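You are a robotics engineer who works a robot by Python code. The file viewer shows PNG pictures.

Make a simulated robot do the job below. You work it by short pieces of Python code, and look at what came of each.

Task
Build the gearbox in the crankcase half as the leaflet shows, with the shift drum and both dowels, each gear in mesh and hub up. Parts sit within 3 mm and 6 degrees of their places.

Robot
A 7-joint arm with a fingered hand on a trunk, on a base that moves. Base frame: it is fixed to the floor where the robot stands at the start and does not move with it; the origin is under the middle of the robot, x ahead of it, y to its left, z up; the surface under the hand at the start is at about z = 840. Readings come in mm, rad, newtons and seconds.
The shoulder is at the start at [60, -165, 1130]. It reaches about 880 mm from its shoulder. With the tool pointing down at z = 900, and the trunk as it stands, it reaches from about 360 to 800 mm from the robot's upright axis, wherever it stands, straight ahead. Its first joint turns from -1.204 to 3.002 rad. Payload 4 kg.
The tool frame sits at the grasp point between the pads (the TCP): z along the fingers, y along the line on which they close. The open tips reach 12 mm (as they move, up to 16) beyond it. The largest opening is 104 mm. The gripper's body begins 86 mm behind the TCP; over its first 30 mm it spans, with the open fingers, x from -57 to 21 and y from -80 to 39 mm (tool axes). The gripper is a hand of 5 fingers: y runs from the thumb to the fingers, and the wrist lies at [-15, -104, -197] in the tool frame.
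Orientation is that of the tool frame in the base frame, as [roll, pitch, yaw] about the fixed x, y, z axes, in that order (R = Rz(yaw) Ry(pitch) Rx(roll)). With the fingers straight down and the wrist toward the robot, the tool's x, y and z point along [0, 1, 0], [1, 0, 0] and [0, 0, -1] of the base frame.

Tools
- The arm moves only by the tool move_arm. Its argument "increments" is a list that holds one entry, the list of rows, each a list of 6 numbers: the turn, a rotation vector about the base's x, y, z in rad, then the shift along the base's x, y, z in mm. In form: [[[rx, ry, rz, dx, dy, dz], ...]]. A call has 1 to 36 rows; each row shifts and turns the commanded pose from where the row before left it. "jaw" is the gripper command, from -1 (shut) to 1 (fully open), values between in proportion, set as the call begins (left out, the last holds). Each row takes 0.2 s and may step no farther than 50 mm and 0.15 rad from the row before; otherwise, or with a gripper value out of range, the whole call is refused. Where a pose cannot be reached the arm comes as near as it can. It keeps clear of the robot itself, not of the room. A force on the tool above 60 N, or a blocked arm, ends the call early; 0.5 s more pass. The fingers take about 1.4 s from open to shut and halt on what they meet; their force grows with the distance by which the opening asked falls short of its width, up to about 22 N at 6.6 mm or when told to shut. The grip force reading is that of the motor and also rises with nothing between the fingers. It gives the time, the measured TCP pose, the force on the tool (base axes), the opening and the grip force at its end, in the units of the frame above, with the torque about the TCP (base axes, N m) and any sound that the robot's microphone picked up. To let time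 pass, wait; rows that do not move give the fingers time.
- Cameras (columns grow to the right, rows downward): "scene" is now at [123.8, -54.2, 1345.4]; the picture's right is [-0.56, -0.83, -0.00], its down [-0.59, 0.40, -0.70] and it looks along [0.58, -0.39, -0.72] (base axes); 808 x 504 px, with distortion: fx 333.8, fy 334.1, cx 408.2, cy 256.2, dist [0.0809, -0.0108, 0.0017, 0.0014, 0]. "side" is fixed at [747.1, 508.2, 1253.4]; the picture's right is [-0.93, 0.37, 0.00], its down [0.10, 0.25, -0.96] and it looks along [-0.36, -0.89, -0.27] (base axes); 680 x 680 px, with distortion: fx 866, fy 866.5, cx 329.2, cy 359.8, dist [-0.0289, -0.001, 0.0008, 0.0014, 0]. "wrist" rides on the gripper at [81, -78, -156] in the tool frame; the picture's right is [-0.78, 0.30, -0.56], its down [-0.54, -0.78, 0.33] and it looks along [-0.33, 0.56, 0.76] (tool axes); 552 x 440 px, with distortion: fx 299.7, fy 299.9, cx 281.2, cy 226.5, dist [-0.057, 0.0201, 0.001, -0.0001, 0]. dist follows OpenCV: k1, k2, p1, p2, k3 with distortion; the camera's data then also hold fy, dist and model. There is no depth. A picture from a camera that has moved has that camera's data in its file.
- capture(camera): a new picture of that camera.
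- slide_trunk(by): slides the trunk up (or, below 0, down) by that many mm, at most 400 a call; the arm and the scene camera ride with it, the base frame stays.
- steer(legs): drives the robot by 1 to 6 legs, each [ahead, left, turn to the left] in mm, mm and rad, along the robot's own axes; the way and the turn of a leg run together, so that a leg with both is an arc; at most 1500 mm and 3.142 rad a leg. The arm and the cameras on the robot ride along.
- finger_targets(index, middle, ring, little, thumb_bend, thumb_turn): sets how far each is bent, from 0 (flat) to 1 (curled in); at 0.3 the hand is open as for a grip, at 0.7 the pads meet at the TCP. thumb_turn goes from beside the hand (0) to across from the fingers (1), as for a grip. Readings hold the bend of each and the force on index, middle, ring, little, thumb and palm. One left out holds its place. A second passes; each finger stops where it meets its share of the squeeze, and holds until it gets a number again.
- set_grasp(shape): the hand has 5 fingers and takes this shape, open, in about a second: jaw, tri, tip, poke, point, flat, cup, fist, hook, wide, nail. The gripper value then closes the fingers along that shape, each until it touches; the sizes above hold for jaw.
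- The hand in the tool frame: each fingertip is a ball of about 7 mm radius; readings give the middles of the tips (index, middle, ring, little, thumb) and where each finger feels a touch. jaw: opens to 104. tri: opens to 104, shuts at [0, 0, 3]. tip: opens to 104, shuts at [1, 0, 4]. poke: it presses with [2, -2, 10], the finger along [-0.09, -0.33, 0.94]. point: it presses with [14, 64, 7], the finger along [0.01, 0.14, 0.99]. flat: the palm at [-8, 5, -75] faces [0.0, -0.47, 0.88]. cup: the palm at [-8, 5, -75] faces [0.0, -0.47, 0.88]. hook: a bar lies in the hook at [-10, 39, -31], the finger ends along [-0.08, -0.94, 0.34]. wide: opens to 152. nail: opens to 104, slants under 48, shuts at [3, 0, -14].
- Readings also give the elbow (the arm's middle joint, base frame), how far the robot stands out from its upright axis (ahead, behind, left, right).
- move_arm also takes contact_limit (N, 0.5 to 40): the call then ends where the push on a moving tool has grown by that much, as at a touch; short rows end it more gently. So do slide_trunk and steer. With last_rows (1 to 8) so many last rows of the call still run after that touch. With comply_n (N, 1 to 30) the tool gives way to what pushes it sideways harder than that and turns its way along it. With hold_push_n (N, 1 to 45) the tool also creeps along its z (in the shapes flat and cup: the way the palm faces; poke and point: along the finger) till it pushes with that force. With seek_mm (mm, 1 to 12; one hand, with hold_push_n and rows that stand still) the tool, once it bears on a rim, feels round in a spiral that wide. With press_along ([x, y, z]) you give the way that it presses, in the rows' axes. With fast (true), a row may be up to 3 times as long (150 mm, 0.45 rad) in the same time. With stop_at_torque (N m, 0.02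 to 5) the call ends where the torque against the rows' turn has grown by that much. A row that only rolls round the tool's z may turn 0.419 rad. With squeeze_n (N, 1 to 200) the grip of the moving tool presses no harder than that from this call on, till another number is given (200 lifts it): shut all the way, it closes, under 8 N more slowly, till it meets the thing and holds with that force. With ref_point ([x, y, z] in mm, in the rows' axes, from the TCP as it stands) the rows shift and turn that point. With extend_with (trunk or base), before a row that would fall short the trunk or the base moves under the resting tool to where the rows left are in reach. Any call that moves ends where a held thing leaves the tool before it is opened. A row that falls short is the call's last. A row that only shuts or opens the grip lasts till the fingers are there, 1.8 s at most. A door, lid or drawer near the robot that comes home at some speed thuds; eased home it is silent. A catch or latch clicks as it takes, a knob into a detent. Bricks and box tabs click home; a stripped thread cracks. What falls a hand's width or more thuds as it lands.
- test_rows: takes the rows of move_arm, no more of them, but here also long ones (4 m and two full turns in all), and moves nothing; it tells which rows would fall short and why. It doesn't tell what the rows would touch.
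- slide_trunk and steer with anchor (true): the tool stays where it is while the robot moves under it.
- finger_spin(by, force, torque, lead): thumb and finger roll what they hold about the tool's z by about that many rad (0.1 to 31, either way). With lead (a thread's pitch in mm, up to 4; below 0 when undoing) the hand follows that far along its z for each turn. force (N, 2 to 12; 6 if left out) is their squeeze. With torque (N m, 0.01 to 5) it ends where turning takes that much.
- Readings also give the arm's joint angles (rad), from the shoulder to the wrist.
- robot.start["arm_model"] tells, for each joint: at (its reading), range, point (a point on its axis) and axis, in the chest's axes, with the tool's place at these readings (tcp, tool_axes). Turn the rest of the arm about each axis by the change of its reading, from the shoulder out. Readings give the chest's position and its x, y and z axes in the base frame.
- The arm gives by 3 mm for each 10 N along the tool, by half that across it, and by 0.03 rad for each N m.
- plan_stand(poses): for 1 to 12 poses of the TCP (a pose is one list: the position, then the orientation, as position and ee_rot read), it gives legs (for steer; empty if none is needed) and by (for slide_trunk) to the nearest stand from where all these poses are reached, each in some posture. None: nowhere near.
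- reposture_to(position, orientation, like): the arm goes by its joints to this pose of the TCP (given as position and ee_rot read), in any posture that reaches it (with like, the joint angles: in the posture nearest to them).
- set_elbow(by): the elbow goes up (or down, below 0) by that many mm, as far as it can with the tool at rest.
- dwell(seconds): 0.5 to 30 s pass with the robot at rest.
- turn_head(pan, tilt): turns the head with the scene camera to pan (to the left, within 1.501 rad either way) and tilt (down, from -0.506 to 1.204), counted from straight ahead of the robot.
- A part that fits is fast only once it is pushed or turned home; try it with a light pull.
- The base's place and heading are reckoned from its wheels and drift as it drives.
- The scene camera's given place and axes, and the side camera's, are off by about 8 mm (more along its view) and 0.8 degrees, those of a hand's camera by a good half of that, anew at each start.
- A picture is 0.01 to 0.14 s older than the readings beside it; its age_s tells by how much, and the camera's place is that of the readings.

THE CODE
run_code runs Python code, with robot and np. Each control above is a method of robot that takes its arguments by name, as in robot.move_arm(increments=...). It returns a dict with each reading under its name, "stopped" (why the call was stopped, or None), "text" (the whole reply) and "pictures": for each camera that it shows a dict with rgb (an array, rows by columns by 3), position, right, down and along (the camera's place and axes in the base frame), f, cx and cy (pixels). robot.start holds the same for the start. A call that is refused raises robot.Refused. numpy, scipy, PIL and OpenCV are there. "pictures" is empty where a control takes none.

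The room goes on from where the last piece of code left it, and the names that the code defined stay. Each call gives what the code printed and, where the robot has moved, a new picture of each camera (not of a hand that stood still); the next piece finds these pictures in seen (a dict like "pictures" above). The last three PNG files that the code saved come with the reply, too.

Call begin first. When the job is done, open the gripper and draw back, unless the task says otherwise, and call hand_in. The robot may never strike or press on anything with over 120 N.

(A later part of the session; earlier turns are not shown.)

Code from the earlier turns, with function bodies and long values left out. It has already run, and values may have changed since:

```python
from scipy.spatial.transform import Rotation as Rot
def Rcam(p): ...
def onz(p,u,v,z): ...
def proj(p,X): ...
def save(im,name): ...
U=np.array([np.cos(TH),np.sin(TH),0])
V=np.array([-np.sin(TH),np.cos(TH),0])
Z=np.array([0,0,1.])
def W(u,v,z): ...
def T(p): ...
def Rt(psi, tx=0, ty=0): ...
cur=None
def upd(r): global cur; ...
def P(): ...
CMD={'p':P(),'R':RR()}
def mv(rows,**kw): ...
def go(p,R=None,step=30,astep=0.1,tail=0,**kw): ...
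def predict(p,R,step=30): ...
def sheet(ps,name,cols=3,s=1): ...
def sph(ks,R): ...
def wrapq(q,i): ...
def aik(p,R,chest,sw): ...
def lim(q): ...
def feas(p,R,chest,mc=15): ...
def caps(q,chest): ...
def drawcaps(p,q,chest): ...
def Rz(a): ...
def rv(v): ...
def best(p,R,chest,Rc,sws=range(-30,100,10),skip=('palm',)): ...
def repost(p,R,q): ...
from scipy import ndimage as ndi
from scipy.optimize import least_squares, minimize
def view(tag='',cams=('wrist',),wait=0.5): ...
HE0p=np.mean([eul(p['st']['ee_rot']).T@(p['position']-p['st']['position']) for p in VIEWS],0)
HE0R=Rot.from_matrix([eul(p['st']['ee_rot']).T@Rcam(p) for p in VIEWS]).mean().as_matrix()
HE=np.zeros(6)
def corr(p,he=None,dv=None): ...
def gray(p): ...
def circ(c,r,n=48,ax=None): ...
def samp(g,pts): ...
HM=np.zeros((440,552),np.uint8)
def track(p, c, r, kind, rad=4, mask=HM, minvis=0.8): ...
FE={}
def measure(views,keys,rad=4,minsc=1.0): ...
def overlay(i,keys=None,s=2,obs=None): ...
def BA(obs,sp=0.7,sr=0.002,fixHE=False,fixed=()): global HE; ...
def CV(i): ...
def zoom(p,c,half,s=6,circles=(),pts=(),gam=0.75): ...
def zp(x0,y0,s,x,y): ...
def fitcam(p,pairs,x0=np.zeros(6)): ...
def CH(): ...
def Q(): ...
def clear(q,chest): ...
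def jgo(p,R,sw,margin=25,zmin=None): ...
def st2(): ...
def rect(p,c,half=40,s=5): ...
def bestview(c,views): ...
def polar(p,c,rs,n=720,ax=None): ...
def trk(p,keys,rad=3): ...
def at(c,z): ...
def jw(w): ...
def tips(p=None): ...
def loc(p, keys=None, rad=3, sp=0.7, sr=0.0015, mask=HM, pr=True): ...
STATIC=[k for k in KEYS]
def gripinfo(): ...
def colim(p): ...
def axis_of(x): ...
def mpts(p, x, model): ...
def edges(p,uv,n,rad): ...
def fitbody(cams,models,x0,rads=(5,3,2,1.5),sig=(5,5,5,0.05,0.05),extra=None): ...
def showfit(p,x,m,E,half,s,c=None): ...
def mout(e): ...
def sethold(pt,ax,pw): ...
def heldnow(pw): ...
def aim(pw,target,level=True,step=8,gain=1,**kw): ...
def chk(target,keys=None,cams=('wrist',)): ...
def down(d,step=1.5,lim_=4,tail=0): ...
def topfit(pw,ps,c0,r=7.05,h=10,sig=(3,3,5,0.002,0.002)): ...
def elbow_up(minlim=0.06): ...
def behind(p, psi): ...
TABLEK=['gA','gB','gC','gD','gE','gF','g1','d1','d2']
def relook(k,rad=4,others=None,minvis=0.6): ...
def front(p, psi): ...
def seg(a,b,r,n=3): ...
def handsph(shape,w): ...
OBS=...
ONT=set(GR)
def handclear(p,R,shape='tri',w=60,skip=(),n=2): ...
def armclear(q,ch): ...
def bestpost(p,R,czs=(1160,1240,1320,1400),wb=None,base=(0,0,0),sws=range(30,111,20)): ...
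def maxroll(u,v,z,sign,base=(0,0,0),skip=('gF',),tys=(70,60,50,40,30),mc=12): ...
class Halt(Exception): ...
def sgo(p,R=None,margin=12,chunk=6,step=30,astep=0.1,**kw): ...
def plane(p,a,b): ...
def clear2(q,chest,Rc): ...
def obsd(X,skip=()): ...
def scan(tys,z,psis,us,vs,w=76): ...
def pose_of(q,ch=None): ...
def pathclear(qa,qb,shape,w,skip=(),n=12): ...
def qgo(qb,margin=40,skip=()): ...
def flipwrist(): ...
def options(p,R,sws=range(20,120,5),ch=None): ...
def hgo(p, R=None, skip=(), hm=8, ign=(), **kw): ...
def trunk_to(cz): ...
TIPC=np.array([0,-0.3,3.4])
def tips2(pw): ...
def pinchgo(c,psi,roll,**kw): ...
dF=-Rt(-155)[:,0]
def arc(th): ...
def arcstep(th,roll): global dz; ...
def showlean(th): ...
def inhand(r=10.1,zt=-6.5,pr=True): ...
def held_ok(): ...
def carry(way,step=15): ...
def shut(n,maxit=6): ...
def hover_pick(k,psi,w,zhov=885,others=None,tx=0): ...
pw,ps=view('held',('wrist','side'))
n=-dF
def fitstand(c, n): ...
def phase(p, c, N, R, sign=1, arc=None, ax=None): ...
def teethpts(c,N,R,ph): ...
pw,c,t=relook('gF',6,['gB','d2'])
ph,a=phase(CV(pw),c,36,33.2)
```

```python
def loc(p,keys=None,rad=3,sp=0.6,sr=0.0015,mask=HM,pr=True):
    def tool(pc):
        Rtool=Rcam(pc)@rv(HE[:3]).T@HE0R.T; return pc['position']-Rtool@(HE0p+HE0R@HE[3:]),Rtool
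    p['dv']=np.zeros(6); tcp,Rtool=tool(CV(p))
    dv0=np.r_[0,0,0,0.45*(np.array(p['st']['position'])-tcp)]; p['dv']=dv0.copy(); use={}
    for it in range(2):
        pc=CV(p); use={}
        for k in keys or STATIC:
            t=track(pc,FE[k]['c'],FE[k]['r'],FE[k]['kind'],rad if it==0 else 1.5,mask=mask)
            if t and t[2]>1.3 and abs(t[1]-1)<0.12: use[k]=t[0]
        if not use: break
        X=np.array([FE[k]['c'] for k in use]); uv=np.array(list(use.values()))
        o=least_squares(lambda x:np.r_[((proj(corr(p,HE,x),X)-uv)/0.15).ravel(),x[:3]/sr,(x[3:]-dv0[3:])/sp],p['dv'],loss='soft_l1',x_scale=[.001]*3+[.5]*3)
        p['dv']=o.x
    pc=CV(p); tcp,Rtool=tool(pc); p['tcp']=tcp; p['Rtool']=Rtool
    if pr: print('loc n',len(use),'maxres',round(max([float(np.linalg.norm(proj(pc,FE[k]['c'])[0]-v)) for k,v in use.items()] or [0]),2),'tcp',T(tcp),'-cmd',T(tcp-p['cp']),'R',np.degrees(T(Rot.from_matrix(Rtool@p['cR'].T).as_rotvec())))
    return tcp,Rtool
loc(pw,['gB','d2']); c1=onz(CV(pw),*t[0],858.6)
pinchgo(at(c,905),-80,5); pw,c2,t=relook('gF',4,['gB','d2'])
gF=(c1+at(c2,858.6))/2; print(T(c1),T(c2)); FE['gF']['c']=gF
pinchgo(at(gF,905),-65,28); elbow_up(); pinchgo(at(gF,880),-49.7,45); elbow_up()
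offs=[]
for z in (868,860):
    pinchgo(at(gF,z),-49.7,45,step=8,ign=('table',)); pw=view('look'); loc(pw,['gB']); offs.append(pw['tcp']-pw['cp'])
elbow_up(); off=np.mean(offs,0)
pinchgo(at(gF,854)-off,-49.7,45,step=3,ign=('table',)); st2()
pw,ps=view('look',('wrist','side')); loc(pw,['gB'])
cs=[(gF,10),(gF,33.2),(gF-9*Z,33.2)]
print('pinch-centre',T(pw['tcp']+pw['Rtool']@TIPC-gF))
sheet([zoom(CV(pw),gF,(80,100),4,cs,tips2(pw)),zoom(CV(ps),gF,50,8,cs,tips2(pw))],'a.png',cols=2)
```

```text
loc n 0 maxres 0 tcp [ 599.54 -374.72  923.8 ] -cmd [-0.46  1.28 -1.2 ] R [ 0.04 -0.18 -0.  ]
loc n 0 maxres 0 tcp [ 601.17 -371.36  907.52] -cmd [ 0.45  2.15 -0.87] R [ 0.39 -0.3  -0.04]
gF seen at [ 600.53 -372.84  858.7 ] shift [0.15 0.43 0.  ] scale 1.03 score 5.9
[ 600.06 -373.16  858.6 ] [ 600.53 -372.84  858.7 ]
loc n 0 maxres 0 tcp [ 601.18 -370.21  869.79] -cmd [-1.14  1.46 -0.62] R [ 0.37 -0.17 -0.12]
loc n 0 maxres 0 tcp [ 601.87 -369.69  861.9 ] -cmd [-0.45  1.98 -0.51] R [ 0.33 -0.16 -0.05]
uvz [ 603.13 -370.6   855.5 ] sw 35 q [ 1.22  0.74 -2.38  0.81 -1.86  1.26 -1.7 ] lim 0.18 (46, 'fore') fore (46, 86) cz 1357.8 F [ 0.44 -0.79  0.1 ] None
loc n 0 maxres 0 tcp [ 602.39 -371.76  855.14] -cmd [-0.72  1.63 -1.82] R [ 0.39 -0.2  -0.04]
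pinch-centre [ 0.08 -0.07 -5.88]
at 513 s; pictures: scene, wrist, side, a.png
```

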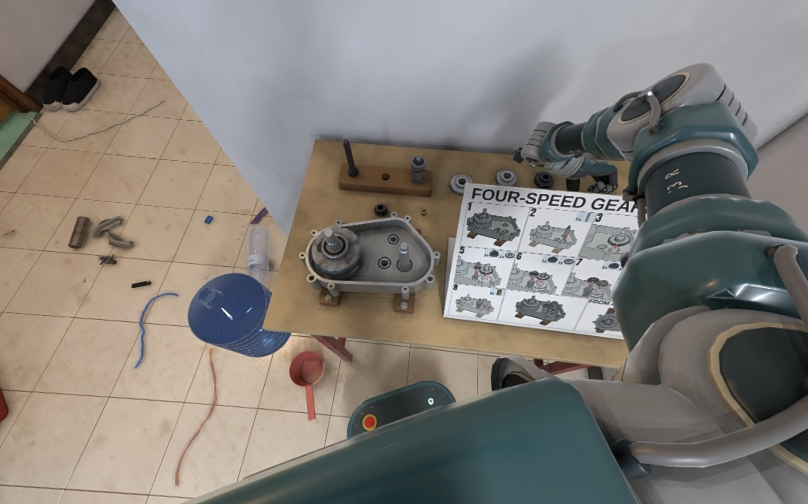

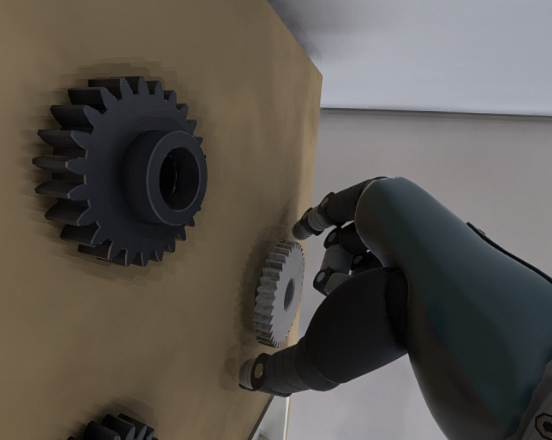

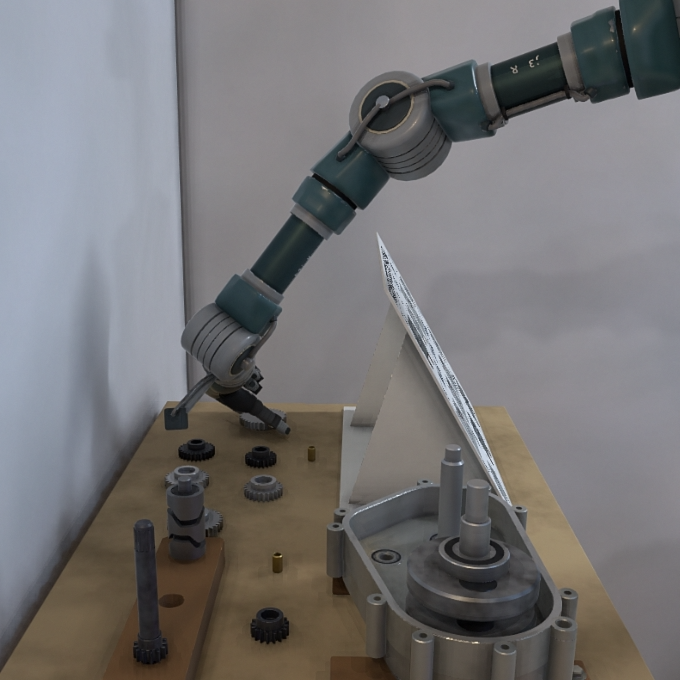

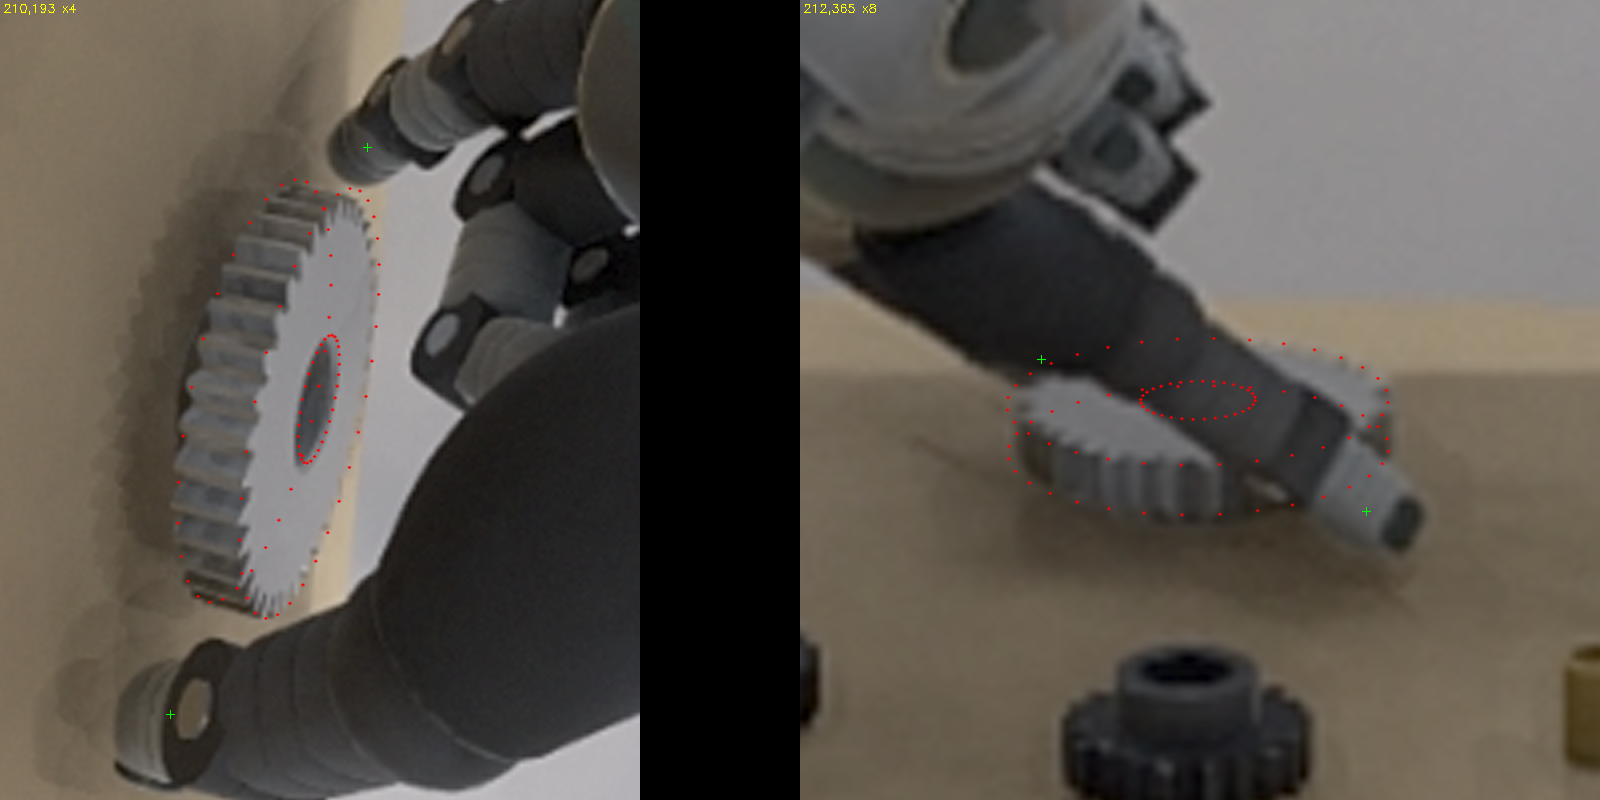

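```python
go(CMD['p']+0.7*Z)
shut(12); st2()
go(CMD['p']+12*Z,step=3); held_ok(); elbow_up()
cc=W(600,-378,895)
pinchgo(cc,-50,45,step=8,ign=('table',)); elbow_up()
for psi,roll in [(-75,25),(-100,3),(-130,-22),(-155,-47)]:
    pinchgo(cc,psi,roll,astep=0.08); held_ok(); elbow_up()
st2(); gripinfo()
pinchgo(W(600,-385,881),-155,-47,step=7)
r=down(11,step=1,lim_=3); st2(); gripinfo()
c0=CMD['p']+CMD['R']@TIPC; print(T(c0)); elbow_up()
dz=-0.9
for th in (0,8,16,24,32): arcstep(th,-47)
pw,ps=view('held',('wrist','side')); loc(pw,['gB','d2']); showlean(28)
```

```text
w 60.5 gf 11.9 ff [12.1, 0.1, 0.0, 0.0, 11.0, 0.0] tips [[0.2, 37.1, 4.0], [-9.5, -3.1, -56.3], [0.2, -38.0, 3.7]] touch [[0.0, 32.4, 3.8], None, None, None, [0.2, -32.9, 2.8]] F [-0.1  -0.2   0.28]
uvz [ 602.25 -371.08  856.8 ] sw 38 q [ 1.21  0.76 -2.33  0.82 -1.9   1.28 -1.7 ] lim 0.24 (45, 'fore') fore (45, 86) cz 1356.7 F [-0.55 -0.77 -0.4 ] None
uvz [ 598.03 -374.23  894.7 ] sw 38 q [ 1.26  0.76 -2.37  0.91 -1.68  1.48  0.58] lim 0.2 (54, 'fore') fore (54, 91) cz 1359.4 F [-0.08  0.72 -2.9 ] None
w 60.0 gf 11.4 ff [10.8, 0.0, 0.0, 0.0, 10.7, 0.1] tips [[-1.1, 37.5, 3.5], [-8.8, -1.5, -59.1], [0.4, -37.7, 3.1]] touch [[0.1, 32.6, 3.9], None, None, None, [0.1, -32.9, 2.1]] F [-0.08  0.72 -2.9 ]
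STOPPED: stopped in row 6: the force on the tool changed by as much as was asked; the commanded pose now lies on the row's line, as far along as the tool got
down: z 879.8 moved 3.5 F [ 0.28  0.15 -1.47] Tq [ 0.01 -0.05 -0.02] 
uvz [ 597.19 -381.07  879.8 ] sw 47 q [ 1.14  0.78 -2.15  0.84 -1.83  1.53  0.55] lim 0.42 (34, 'fore') fore (34, 92) cz 1356.8 F [-0.32 -0.02 -1.  ] None
w 60.0 gf 12.1 ff [10.9, 0.0, 0.0, 0.0, 10.9, 0.0] tips [[-1.1, 37.5, 3.5], [-8.8, -1.5, -59.1], [1.2, -37.6, 2.0]] touch [[0.0, 33.0, 3.7], None, None, None, [1.3, -33.0, 2.3]] F [ 0.28  0.15 -1.47]
[ 600.01 -385.    877.39]
0 -47 F [0.14 0.48 1.22] dz -0.9 ff 11.4 11.0 w 60.1 fore 43 None
8 -47 F [-0.02 -0.17  1.2 ] dz -0.77 ff 11.2 11.1 w 60.1 fore 39 None
16 -47 F [ 0.24 -0.32  0.85] dz -0.65 ff 11.2 11.3 w 59.4 fore 35 None
24 -47 F [-0.08  0.38  1.4 ] dz -0.64 ff 11.5 11.1 w 59.4 fore 34 None
32 -47 F [-0.2   0.03  0.67] dz -0.46 ff 11.5 10.7 w 59.9 fore 33 None
loc n 0 maxres 0 tcp [ 591.35 -364.57  877.47] -cmd [0.28 1.98 0.81] R [-0.13  0.03  0.04]
at 544 s; pictures: scene, wrist, side, a.png
```

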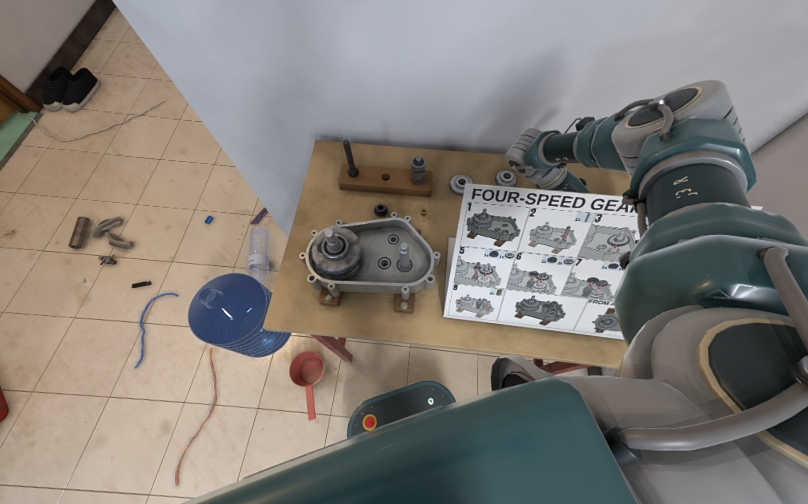

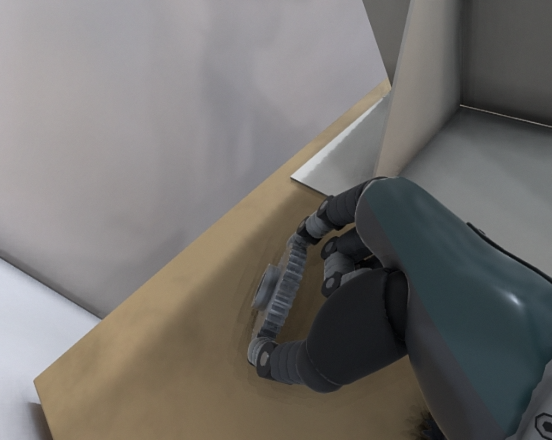

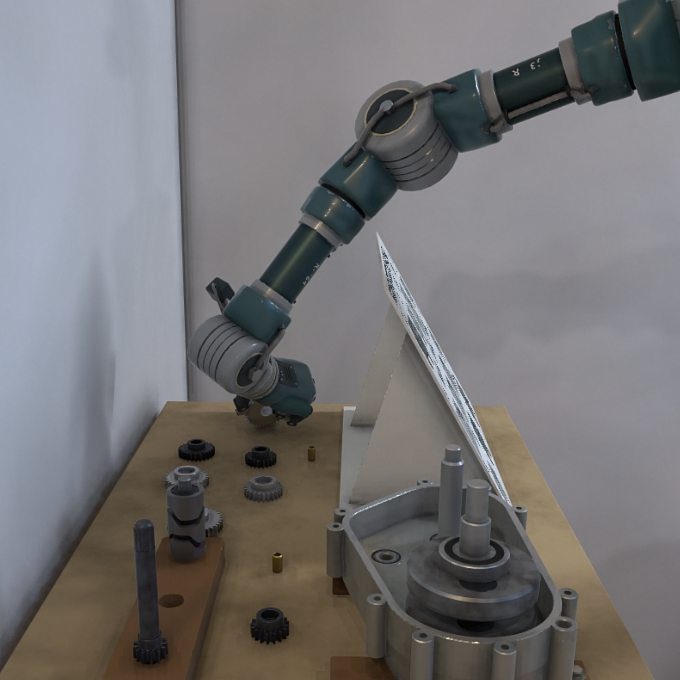

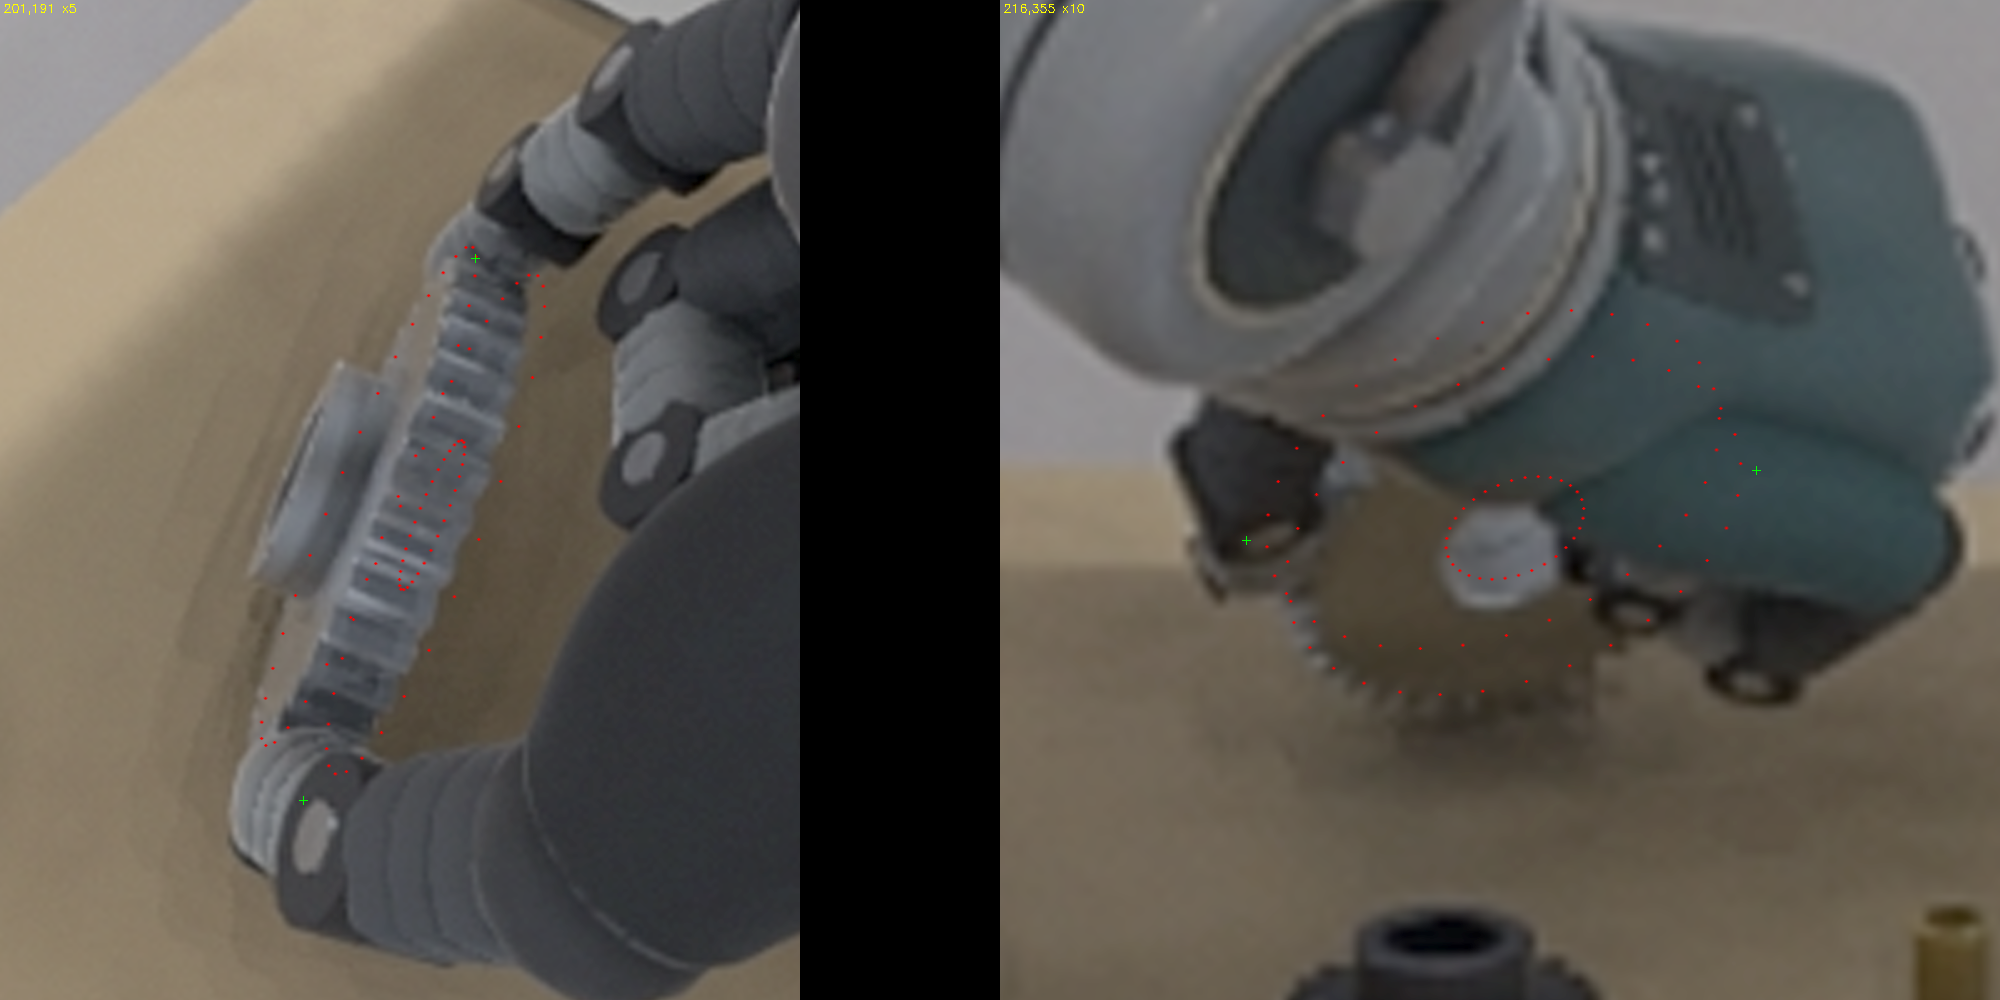

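```python
elbow_up()
for th,roll in [(40,-43),(48,-39),(56,-36),(64,-33)]: arcstep(th,roll)
dz=-2
R=Rt(-155,0,20); go(arc(76)+dz*Z-R@TIPC,R,step=2.5,astep=0.05); elbow_up(); st2()
r=down(10,step=1,lim_=4); gripinfo()
pw,ps=view('held',('wrist','side')); a1=pw
go(CMD['p']+12*Z,step=4); upd(robot.dwell(seconds=1)); gripinfo()
pw,ps=view('held',('wrist','side')); loc(pw,['gB','d2'])
c=tips2(pw).mean(0)
sheet([zoom(CV(a1),(280,290),70,4),zoom(CV(pw),(280,290),70,4),zoom(CV(ps),c,47,6)],'a.png',cols=3)
```

```text
40 -43 F [-0.24  0.92  0.91] dz -0.5 ff 11.8 11.6 w 59.7 fore 44 None
48 -39 F [-0.48  0.13 -0.91] dz -0.47 ff 11.1 10.7 w 59.9 fore 46 None
56 -36 F [-0.04  0.91 -0.52] dz -0.98 ff 10.7 11.0 w 59.9 fore 46 None
64 -33 F [-0.33 -0.04 -1.4 ] dz -1.37 ff 10.9 10.7 w 60.2 fore 46 None
uvz [ 585.34 -349.07  857.7 ] sw 37 q [ 1.26  0.81 -2.35  0.83 -1.34  1.35  0.12] lim 0.21 (53, 'palm') fore (65, 75) cz 1360.0 F [ 0.83  0.34 -1.5 ] None
STOPPED: stopped in row 8: the force on the tool changed by as much as was asked; the commanded pose now lies on the row's line, as far along as the tool got
down: z 853.8 moved 4.4 F [ 0.17  0.23 -1.01] Tq [-0.04 -0.01 -0.04] 
w 60.0 gf 12.1 ff [13.4, 0.0, 0.0, 0.0, 10.9, 0.0] tips [[0.1, 35.3, 4.5], [-8.8, -2.6, -58.4], [-0.5, -37.8, 3.2]] touch [[0.7, 32.2, 4.6], None, None, None, [-0.3, -33.3, 2.9]] F [ 0.17  0.23 -1.01]
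w 60.0 gf 12.1 ff [12.0, 0.0, 0.0, 0.0, 11.2, 0.0] tips [[0.1, 35.3, 4.5], [-8.8, -2.6, -58.4], [0.0, -38.0, 2.7]] touch [[1.1, 31.4, 3.6], None, None, None, [0.4, -34.1, 2.7]] F [ 0.04  0.18 -2.43]
loc n 0 maxres 0 tcp [ 583.92 -349.59  863.21] -cmd [-0.47  2.63 -2.49] R [-0.09 -0.09 -0.01]
at 557 s; pictures: scene, wrist, side, a.png
```

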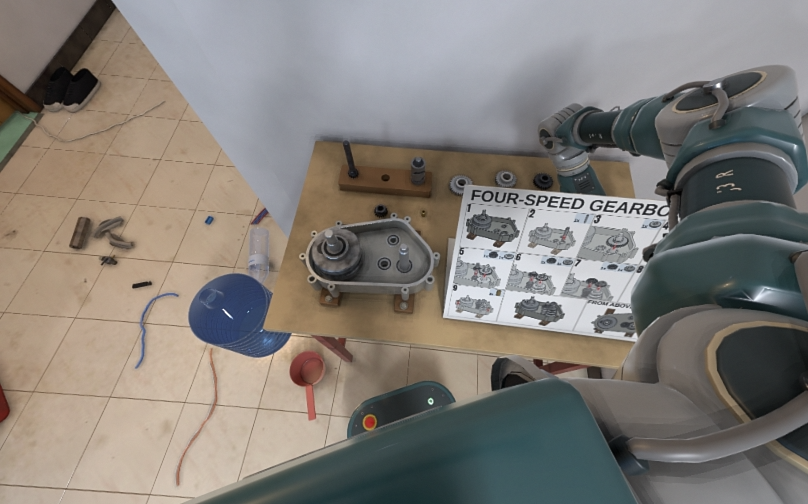

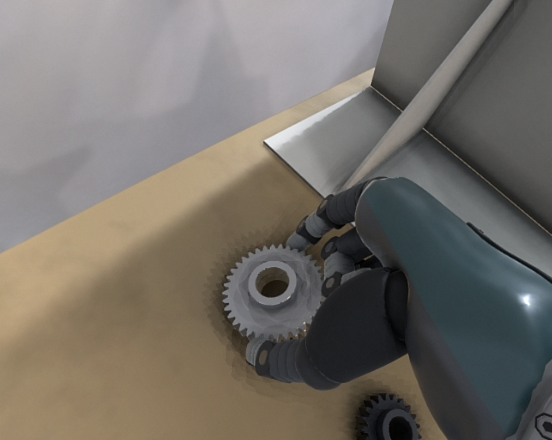

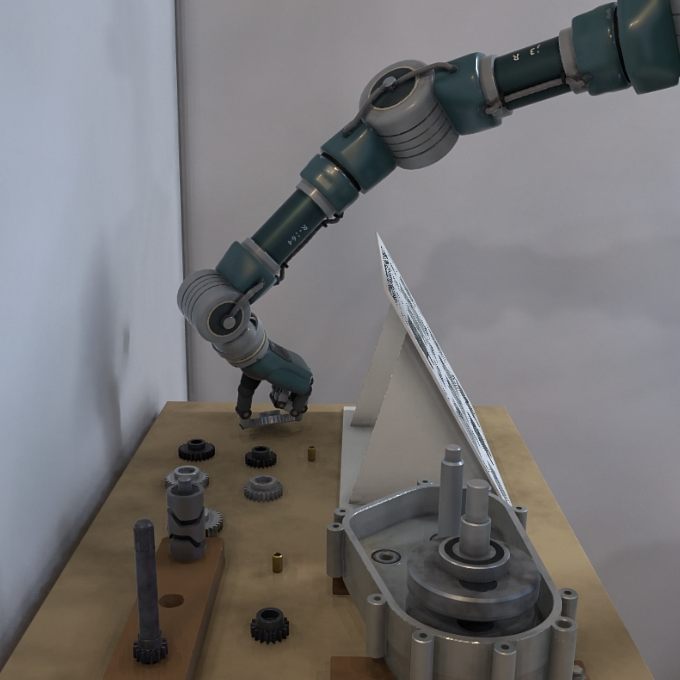

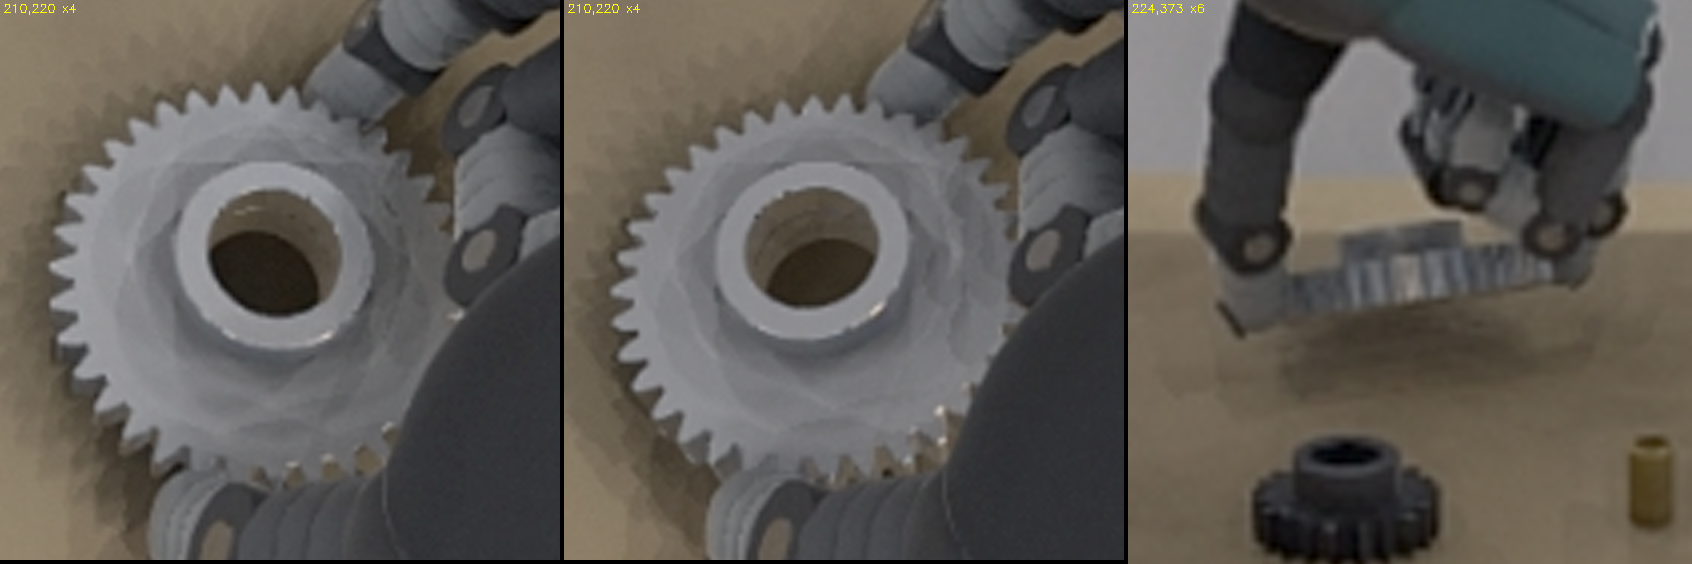

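```python
go(CMD['p']-8*Z,step=3); r=down(8,step=1,lim_=4); gripinfo()
mv([[0.]*6],jaw=jw(84)); mv([[0.]*6]*2)
go(CMD['p']+40*Z,step=8); elbow_up()
FE['gF']['c']=at(CMD['p'],858.7)
pinchgo(at(FE['gF']['c'],915),-130,-5); pinchgo(at(FE['gF']['c'],915),-105,0); st2()
upd(robot.set_grasp(shape='tri')); mv([[0.]*6],jaw=jw(76))
trunk_to(1395); elbow_up()
pw,c,t=relook('gF',12,['gB','d2']); FE['gF']['c']=c
ph,a=phase(CV(pw),c-9*Z,36,33.2); print(ph,a)
save(zoom(CV(pw),c,60,6,[(c,10.1)],teethpts(c-9*Z,36,33.2,ph)),'a.png')
print([(o[0],o[1],o[2]) for o in options(at(FE['gC']['c'],870),Rt(-105),range(35,61,5))])
```

```text
STOPPED: stopped in row 6: the force on the tool changed by as much as was asked; the commanded pose now lies on the row's line, as far along as the tool got
down: z 852.5 moved 5.2 F [ 0.17 -0.   -1.52] Tq [-0.   -0.02  0.  ] 
w 60.0 gf 12.0 ff [14.1, 0.0, 0.1, 0.0, 11.4, 0.0] tips [[0.1, 35.3, 4.5], [-8.8, -2.6, -58.4], [0.8, -37.7, 2.6]] touch [[0.7, 32.5, 3.0], None, None, None, [1.3, -33.0, 4.8]] F [ 0.17 -0.   -1.52]
uvz [ 584.62 -352.29  918.2 ] sw 56 q [ 1.41  1.14 -2.15  1.32 -1.89  1.37 -0.56] lim 0.41 (52, 'cam') fore (79, 124) cz 1363.1 F [-0.41  0.48 -0.9 ] None
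loc n 0 maxres 0 tcp [ 583.4  -352.2   918.94] -cmd [-0.92  0.32  0.54] R [-0.31  0.03  0.1 ]
gF seen at [ 586.04 -354.71  858.7 ] shift [ 1.65 -2.48  0.  ] scale 1.03 score 6.3
4.8295774043297754 12.61179099394125
[(40, 0.09, (58, 'cam')), (45, 0.18, (58, 'cam')), (50, 0.28, (58, 'cam')), (55, 0.38, (58, 'cam')), (60, 0.48, (58, 'fore'))]
at 573 s; pictures: scene, wrist, side, a.png
```

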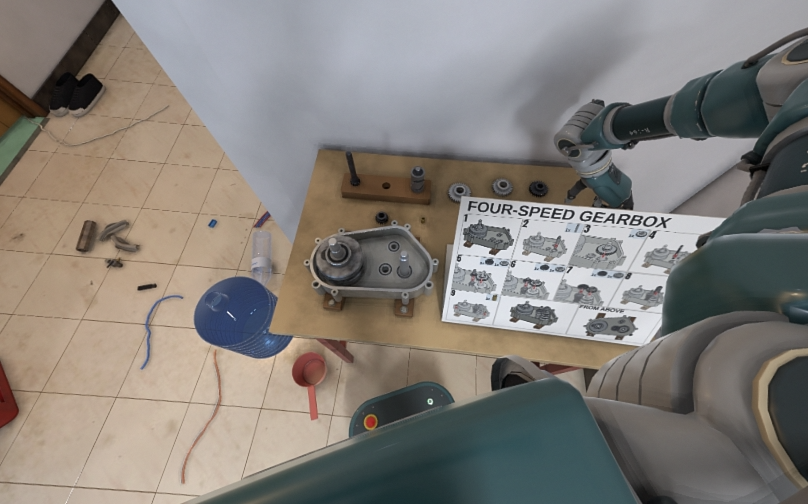

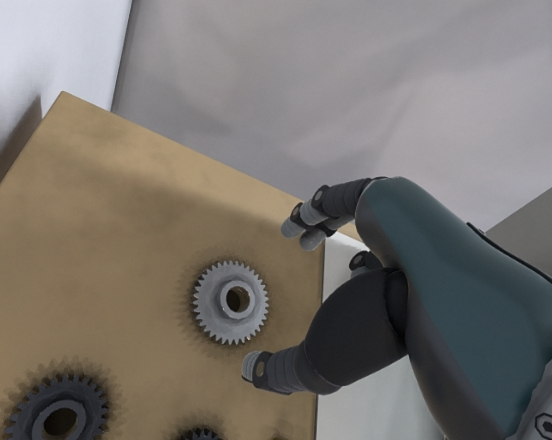

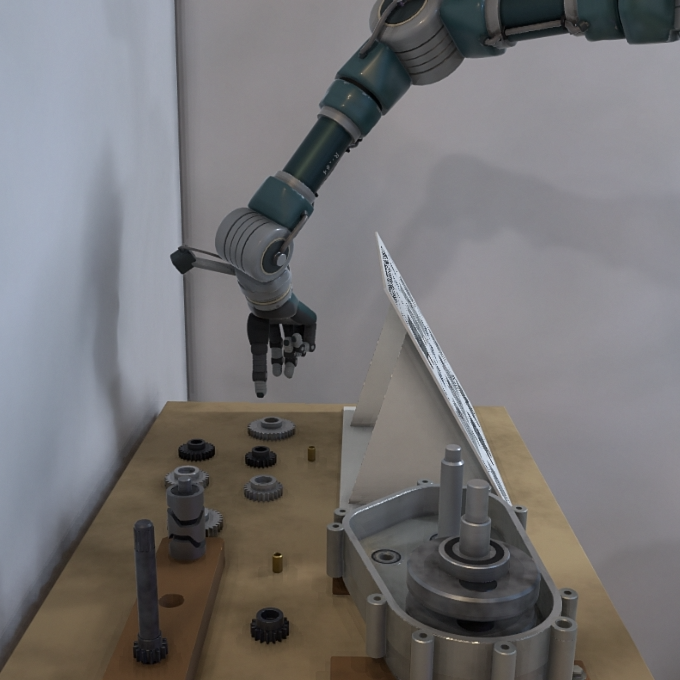

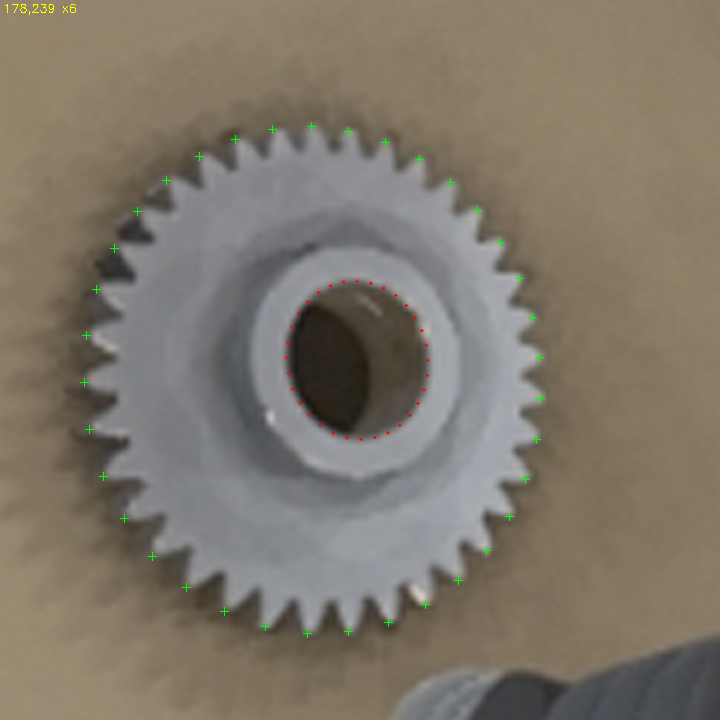

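```python
import inspect
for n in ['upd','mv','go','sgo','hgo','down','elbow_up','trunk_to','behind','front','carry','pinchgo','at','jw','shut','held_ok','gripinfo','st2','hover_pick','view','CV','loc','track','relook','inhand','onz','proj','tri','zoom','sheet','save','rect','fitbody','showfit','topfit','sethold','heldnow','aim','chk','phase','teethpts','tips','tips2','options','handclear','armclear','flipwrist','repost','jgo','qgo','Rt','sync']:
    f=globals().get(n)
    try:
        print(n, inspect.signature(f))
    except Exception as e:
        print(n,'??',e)
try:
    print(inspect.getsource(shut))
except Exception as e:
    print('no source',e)
print(T(P()), Q(), CH())
print(OBS); print(ONT)
print({k:(np.round(T(v['c']),1) if 'c' in v else None) for k,v in FE.items()})
```

```text
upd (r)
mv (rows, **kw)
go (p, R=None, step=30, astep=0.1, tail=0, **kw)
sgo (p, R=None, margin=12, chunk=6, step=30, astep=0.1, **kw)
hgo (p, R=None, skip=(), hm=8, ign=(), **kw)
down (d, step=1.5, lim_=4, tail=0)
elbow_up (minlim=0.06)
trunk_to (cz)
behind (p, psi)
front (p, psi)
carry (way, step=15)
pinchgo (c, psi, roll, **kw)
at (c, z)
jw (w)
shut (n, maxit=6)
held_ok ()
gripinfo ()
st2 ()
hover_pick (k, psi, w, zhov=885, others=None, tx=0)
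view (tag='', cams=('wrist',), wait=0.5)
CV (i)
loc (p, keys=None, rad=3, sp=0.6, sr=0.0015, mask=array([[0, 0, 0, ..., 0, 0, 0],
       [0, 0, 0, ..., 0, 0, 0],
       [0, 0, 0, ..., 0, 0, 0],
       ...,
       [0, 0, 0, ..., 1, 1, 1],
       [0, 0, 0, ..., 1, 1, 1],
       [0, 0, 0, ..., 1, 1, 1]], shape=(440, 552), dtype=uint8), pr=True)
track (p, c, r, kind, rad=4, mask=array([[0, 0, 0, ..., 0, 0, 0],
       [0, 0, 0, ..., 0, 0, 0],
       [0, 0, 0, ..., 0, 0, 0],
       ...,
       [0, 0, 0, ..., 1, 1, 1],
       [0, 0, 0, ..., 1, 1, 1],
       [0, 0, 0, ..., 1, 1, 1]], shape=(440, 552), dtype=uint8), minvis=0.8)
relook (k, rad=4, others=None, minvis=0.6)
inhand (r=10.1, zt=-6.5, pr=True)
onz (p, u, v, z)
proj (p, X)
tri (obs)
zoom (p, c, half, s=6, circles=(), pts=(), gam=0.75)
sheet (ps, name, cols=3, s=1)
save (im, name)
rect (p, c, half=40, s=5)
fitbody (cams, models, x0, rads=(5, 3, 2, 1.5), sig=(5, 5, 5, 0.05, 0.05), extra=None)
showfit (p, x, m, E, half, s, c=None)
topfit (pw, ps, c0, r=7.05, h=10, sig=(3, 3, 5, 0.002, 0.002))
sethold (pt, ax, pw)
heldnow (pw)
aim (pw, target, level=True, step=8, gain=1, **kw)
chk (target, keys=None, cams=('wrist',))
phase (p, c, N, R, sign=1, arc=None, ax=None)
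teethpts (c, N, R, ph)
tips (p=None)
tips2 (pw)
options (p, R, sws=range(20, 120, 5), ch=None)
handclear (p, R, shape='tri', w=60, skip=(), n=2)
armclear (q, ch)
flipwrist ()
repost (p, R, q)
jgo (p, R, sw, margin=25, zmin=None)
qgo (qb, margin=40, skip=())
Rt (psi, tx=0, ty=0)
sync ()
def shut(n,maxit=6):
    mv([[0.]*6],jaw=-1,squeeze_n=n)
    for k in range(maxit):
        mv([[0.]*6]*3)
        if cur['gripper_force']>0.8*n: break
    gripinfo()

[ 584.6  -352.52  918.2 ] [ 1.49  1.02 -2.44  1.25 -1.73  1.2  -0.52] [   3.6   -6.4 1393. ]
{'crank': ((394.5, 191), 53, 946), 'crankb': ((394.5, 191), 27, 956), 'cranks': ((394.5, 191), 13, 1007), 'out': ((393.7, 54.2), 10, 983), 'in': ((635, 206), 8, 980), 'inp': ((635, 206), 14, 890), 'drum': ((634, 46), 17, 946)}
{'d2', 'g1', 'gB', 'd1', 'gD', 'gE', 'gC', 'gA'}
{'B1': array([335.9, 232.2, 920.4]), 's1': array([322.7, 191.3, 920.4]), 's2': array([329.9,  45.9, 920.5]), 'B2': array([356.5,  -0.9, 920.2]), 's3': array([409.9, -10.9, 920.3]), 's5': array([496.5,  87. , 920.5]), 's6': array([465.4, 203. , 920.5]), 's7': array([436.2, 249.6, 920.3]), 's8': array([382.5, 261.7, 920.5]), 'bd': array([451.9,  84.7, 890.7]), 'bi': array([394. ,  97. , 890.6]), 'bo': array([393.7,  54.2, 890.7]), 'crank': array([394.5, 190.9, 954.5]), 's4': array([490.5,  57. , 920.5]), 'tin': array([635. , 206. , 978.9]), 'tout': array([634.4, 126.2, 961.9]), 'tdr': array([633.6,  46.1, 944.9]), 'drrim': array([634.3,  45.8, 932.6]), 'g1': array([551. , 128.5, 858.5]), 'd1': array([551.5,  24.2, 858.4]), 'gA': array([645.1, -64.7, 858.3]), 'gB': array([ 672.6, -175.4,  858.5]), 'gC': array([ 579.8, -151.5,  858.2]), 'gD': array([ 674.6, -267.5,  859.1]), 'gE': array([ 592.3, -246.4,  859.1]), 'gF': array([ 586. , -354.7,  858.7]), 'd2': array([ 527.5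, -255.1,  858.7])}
at 573 s; pictures: none, as the robot has not moved
```

```python
print(ONT, TABLEK)
pw,c=hover_pick('gF',-105,80,tx=-0.5)
print(T(pw['tcp']), T(c), cur['fingertips'])
save(zoom(CV(pw),c,110,4,circles=[(c,10.1),(c,15),(c-9*Z,33.2)]),'a.png')
```

```text
{'d2', 'g1', 'gB', 'd1', 'gD', 'gE', 'gC', 'gA'} ['gA', 'gB', 'gC', 'gD', 'gE', 'gF', 'g1', 'd1', 'd2']
loc n 0 maxres 0 tcp [ 585.7  -353.69  904.96] -cmd [-0.34  1.02 -0.04] R [-0.33 -0.18  0.05]
gF seen at [ 586.37 -354.15  858.7 ] shift [0.33 0.57 0.  ] scale 1.04 score 6.4
uvz [ 585.54 -353.21  878.1 ] sw 40 q [ 1.33  0.95 -2.38  1.11 -1.71  1.14 -0.54] lim 0.19 (49, 'cam') fore (69, 122) cz 1391.4 F [ 0.47 -0.35 -0.4 ] None
loc n 0 maxres 0 tcp [ 585.02 -354.54  878.15] -cmd [-1.7   0.63  1.41] R [-0.23 -0.19  0.14]
gF seen at [ 584.93 -355.11  858.7 ] shift [-1.44 -0.97  0.  ] scale 1.03 score 5.7
[ 585.02 -354.54  878.15] [ 584.93 -355.11  858.7 ] [[9.3, 46.1, 3.4], [-7.3, 47.0, 4.3], [-25.0, -7.1, -55.6], [-37.4, -7.9, -62.4], [0.0, -48.2, 2.6]]
at 577 s; pictures: scene, wrist, side, a.png
```

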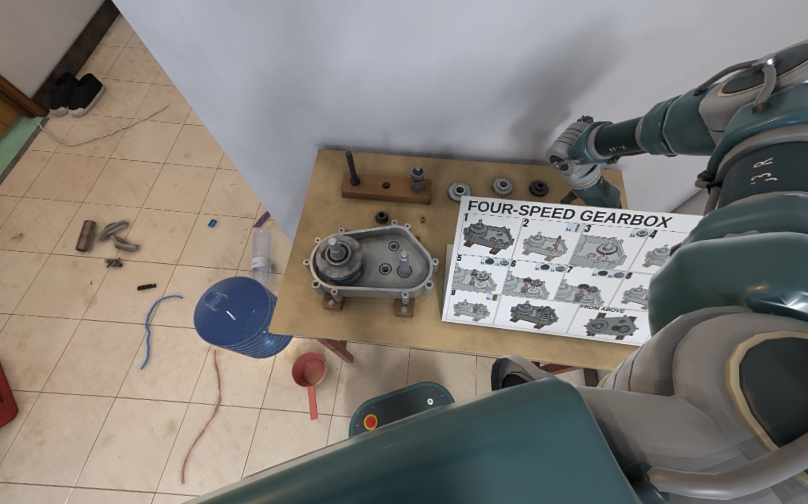

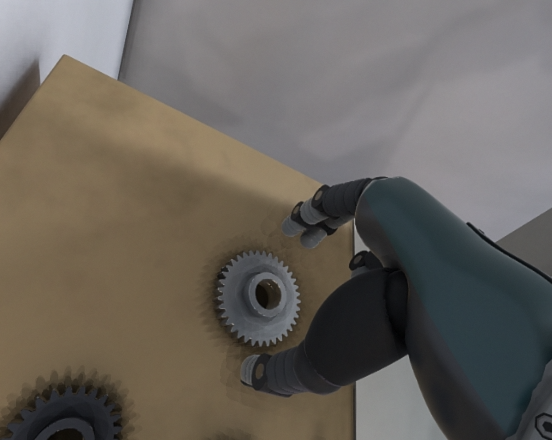

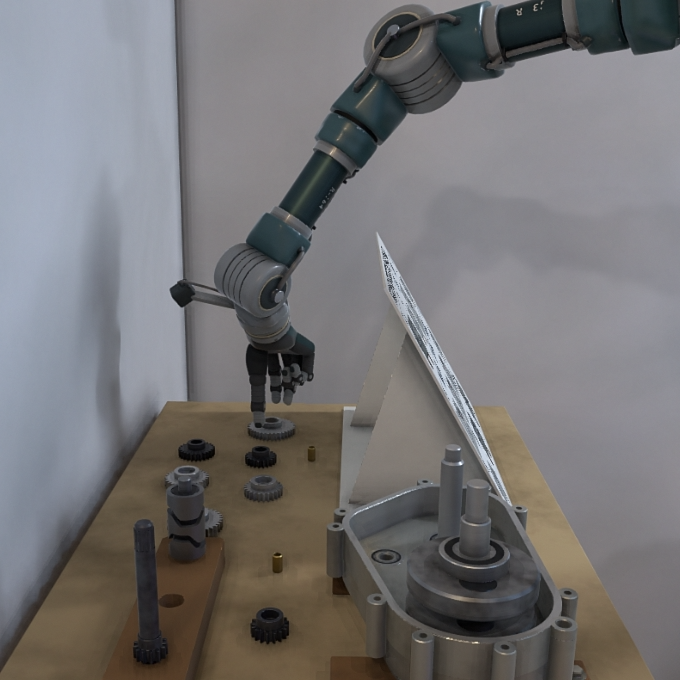

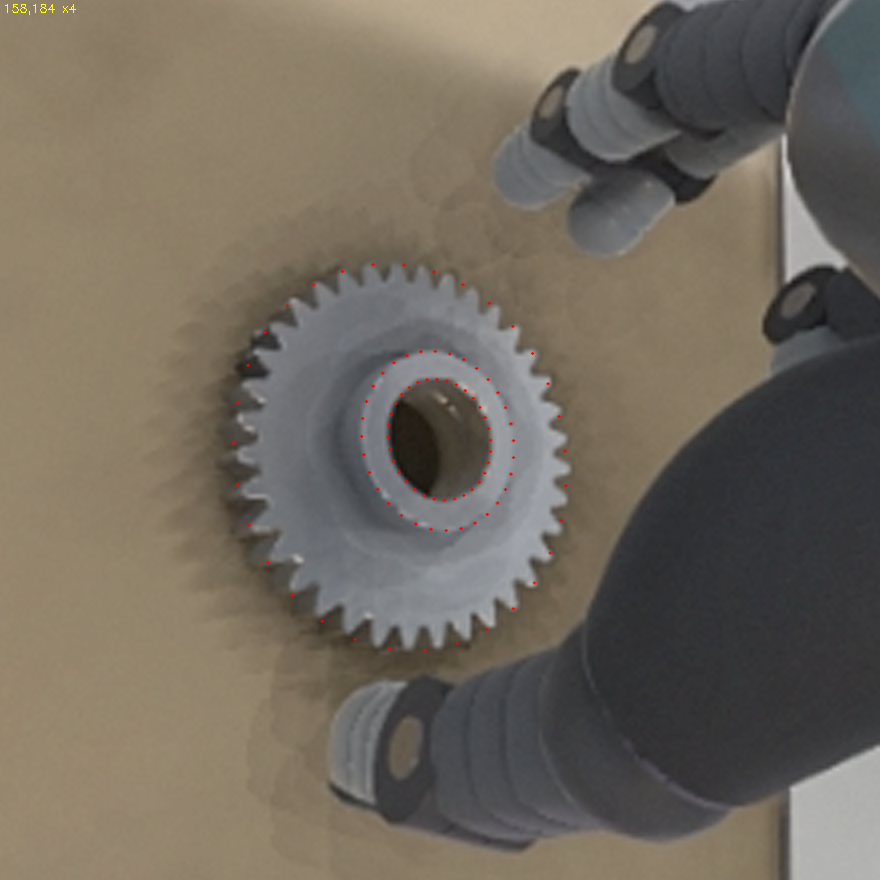

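```python
print(T(CMD['p']))
go(CMD['p']+at(c-pw['tcp'],0)*1.0-(pw['tcp'][2]-857)*Z,step=8)
down(7,step=1.0,lim_=2.5)
gripinfo(); st2()
print(predict(at(FE['gC']['c'],876),CMD['R']))
```

```text
[ 586.71 -355.16  876.74]
STOPPED: stopped in row 7: the force on the tool changed by as much as was asked; the commanded pose now lies on the row's line, as far along as the tool got
down: z 850.4 moved 5.2 F [0.21 0.49 1.02] Tq [-0.06 -0.02  0.  ] 
w 80.1 gf 0.0 ff [0.0, 0.9, 0.1, 0.0, 0.0, 0.1] tips [[9.3, 46.1, 3.4], [-9.6, 46.9, 3.7], [0.0, -48.2, 2.6]] touch [None, [-13.3, 47.7, 12.0], None, None, None] F [0.21 0.49 1.02]
uvz [ 586.46 -355.43  850.4 ] sw 43 q [ 1.18  0.93 -2.21  1.   -1.76  1.14 -0.57] lim 0.36 (49, 'cam') fore (51, 121) cz 1392.1 F [ 1.05  0.33 -0.3 ] None
((51, 'fore'), np.float64(0.007012959060154292), array([ 1.27,  0.66, -2.15,  1.16, -1.72,  1.4 , -0.26]))
at 580 s; pictures: scene, wrist, side
```

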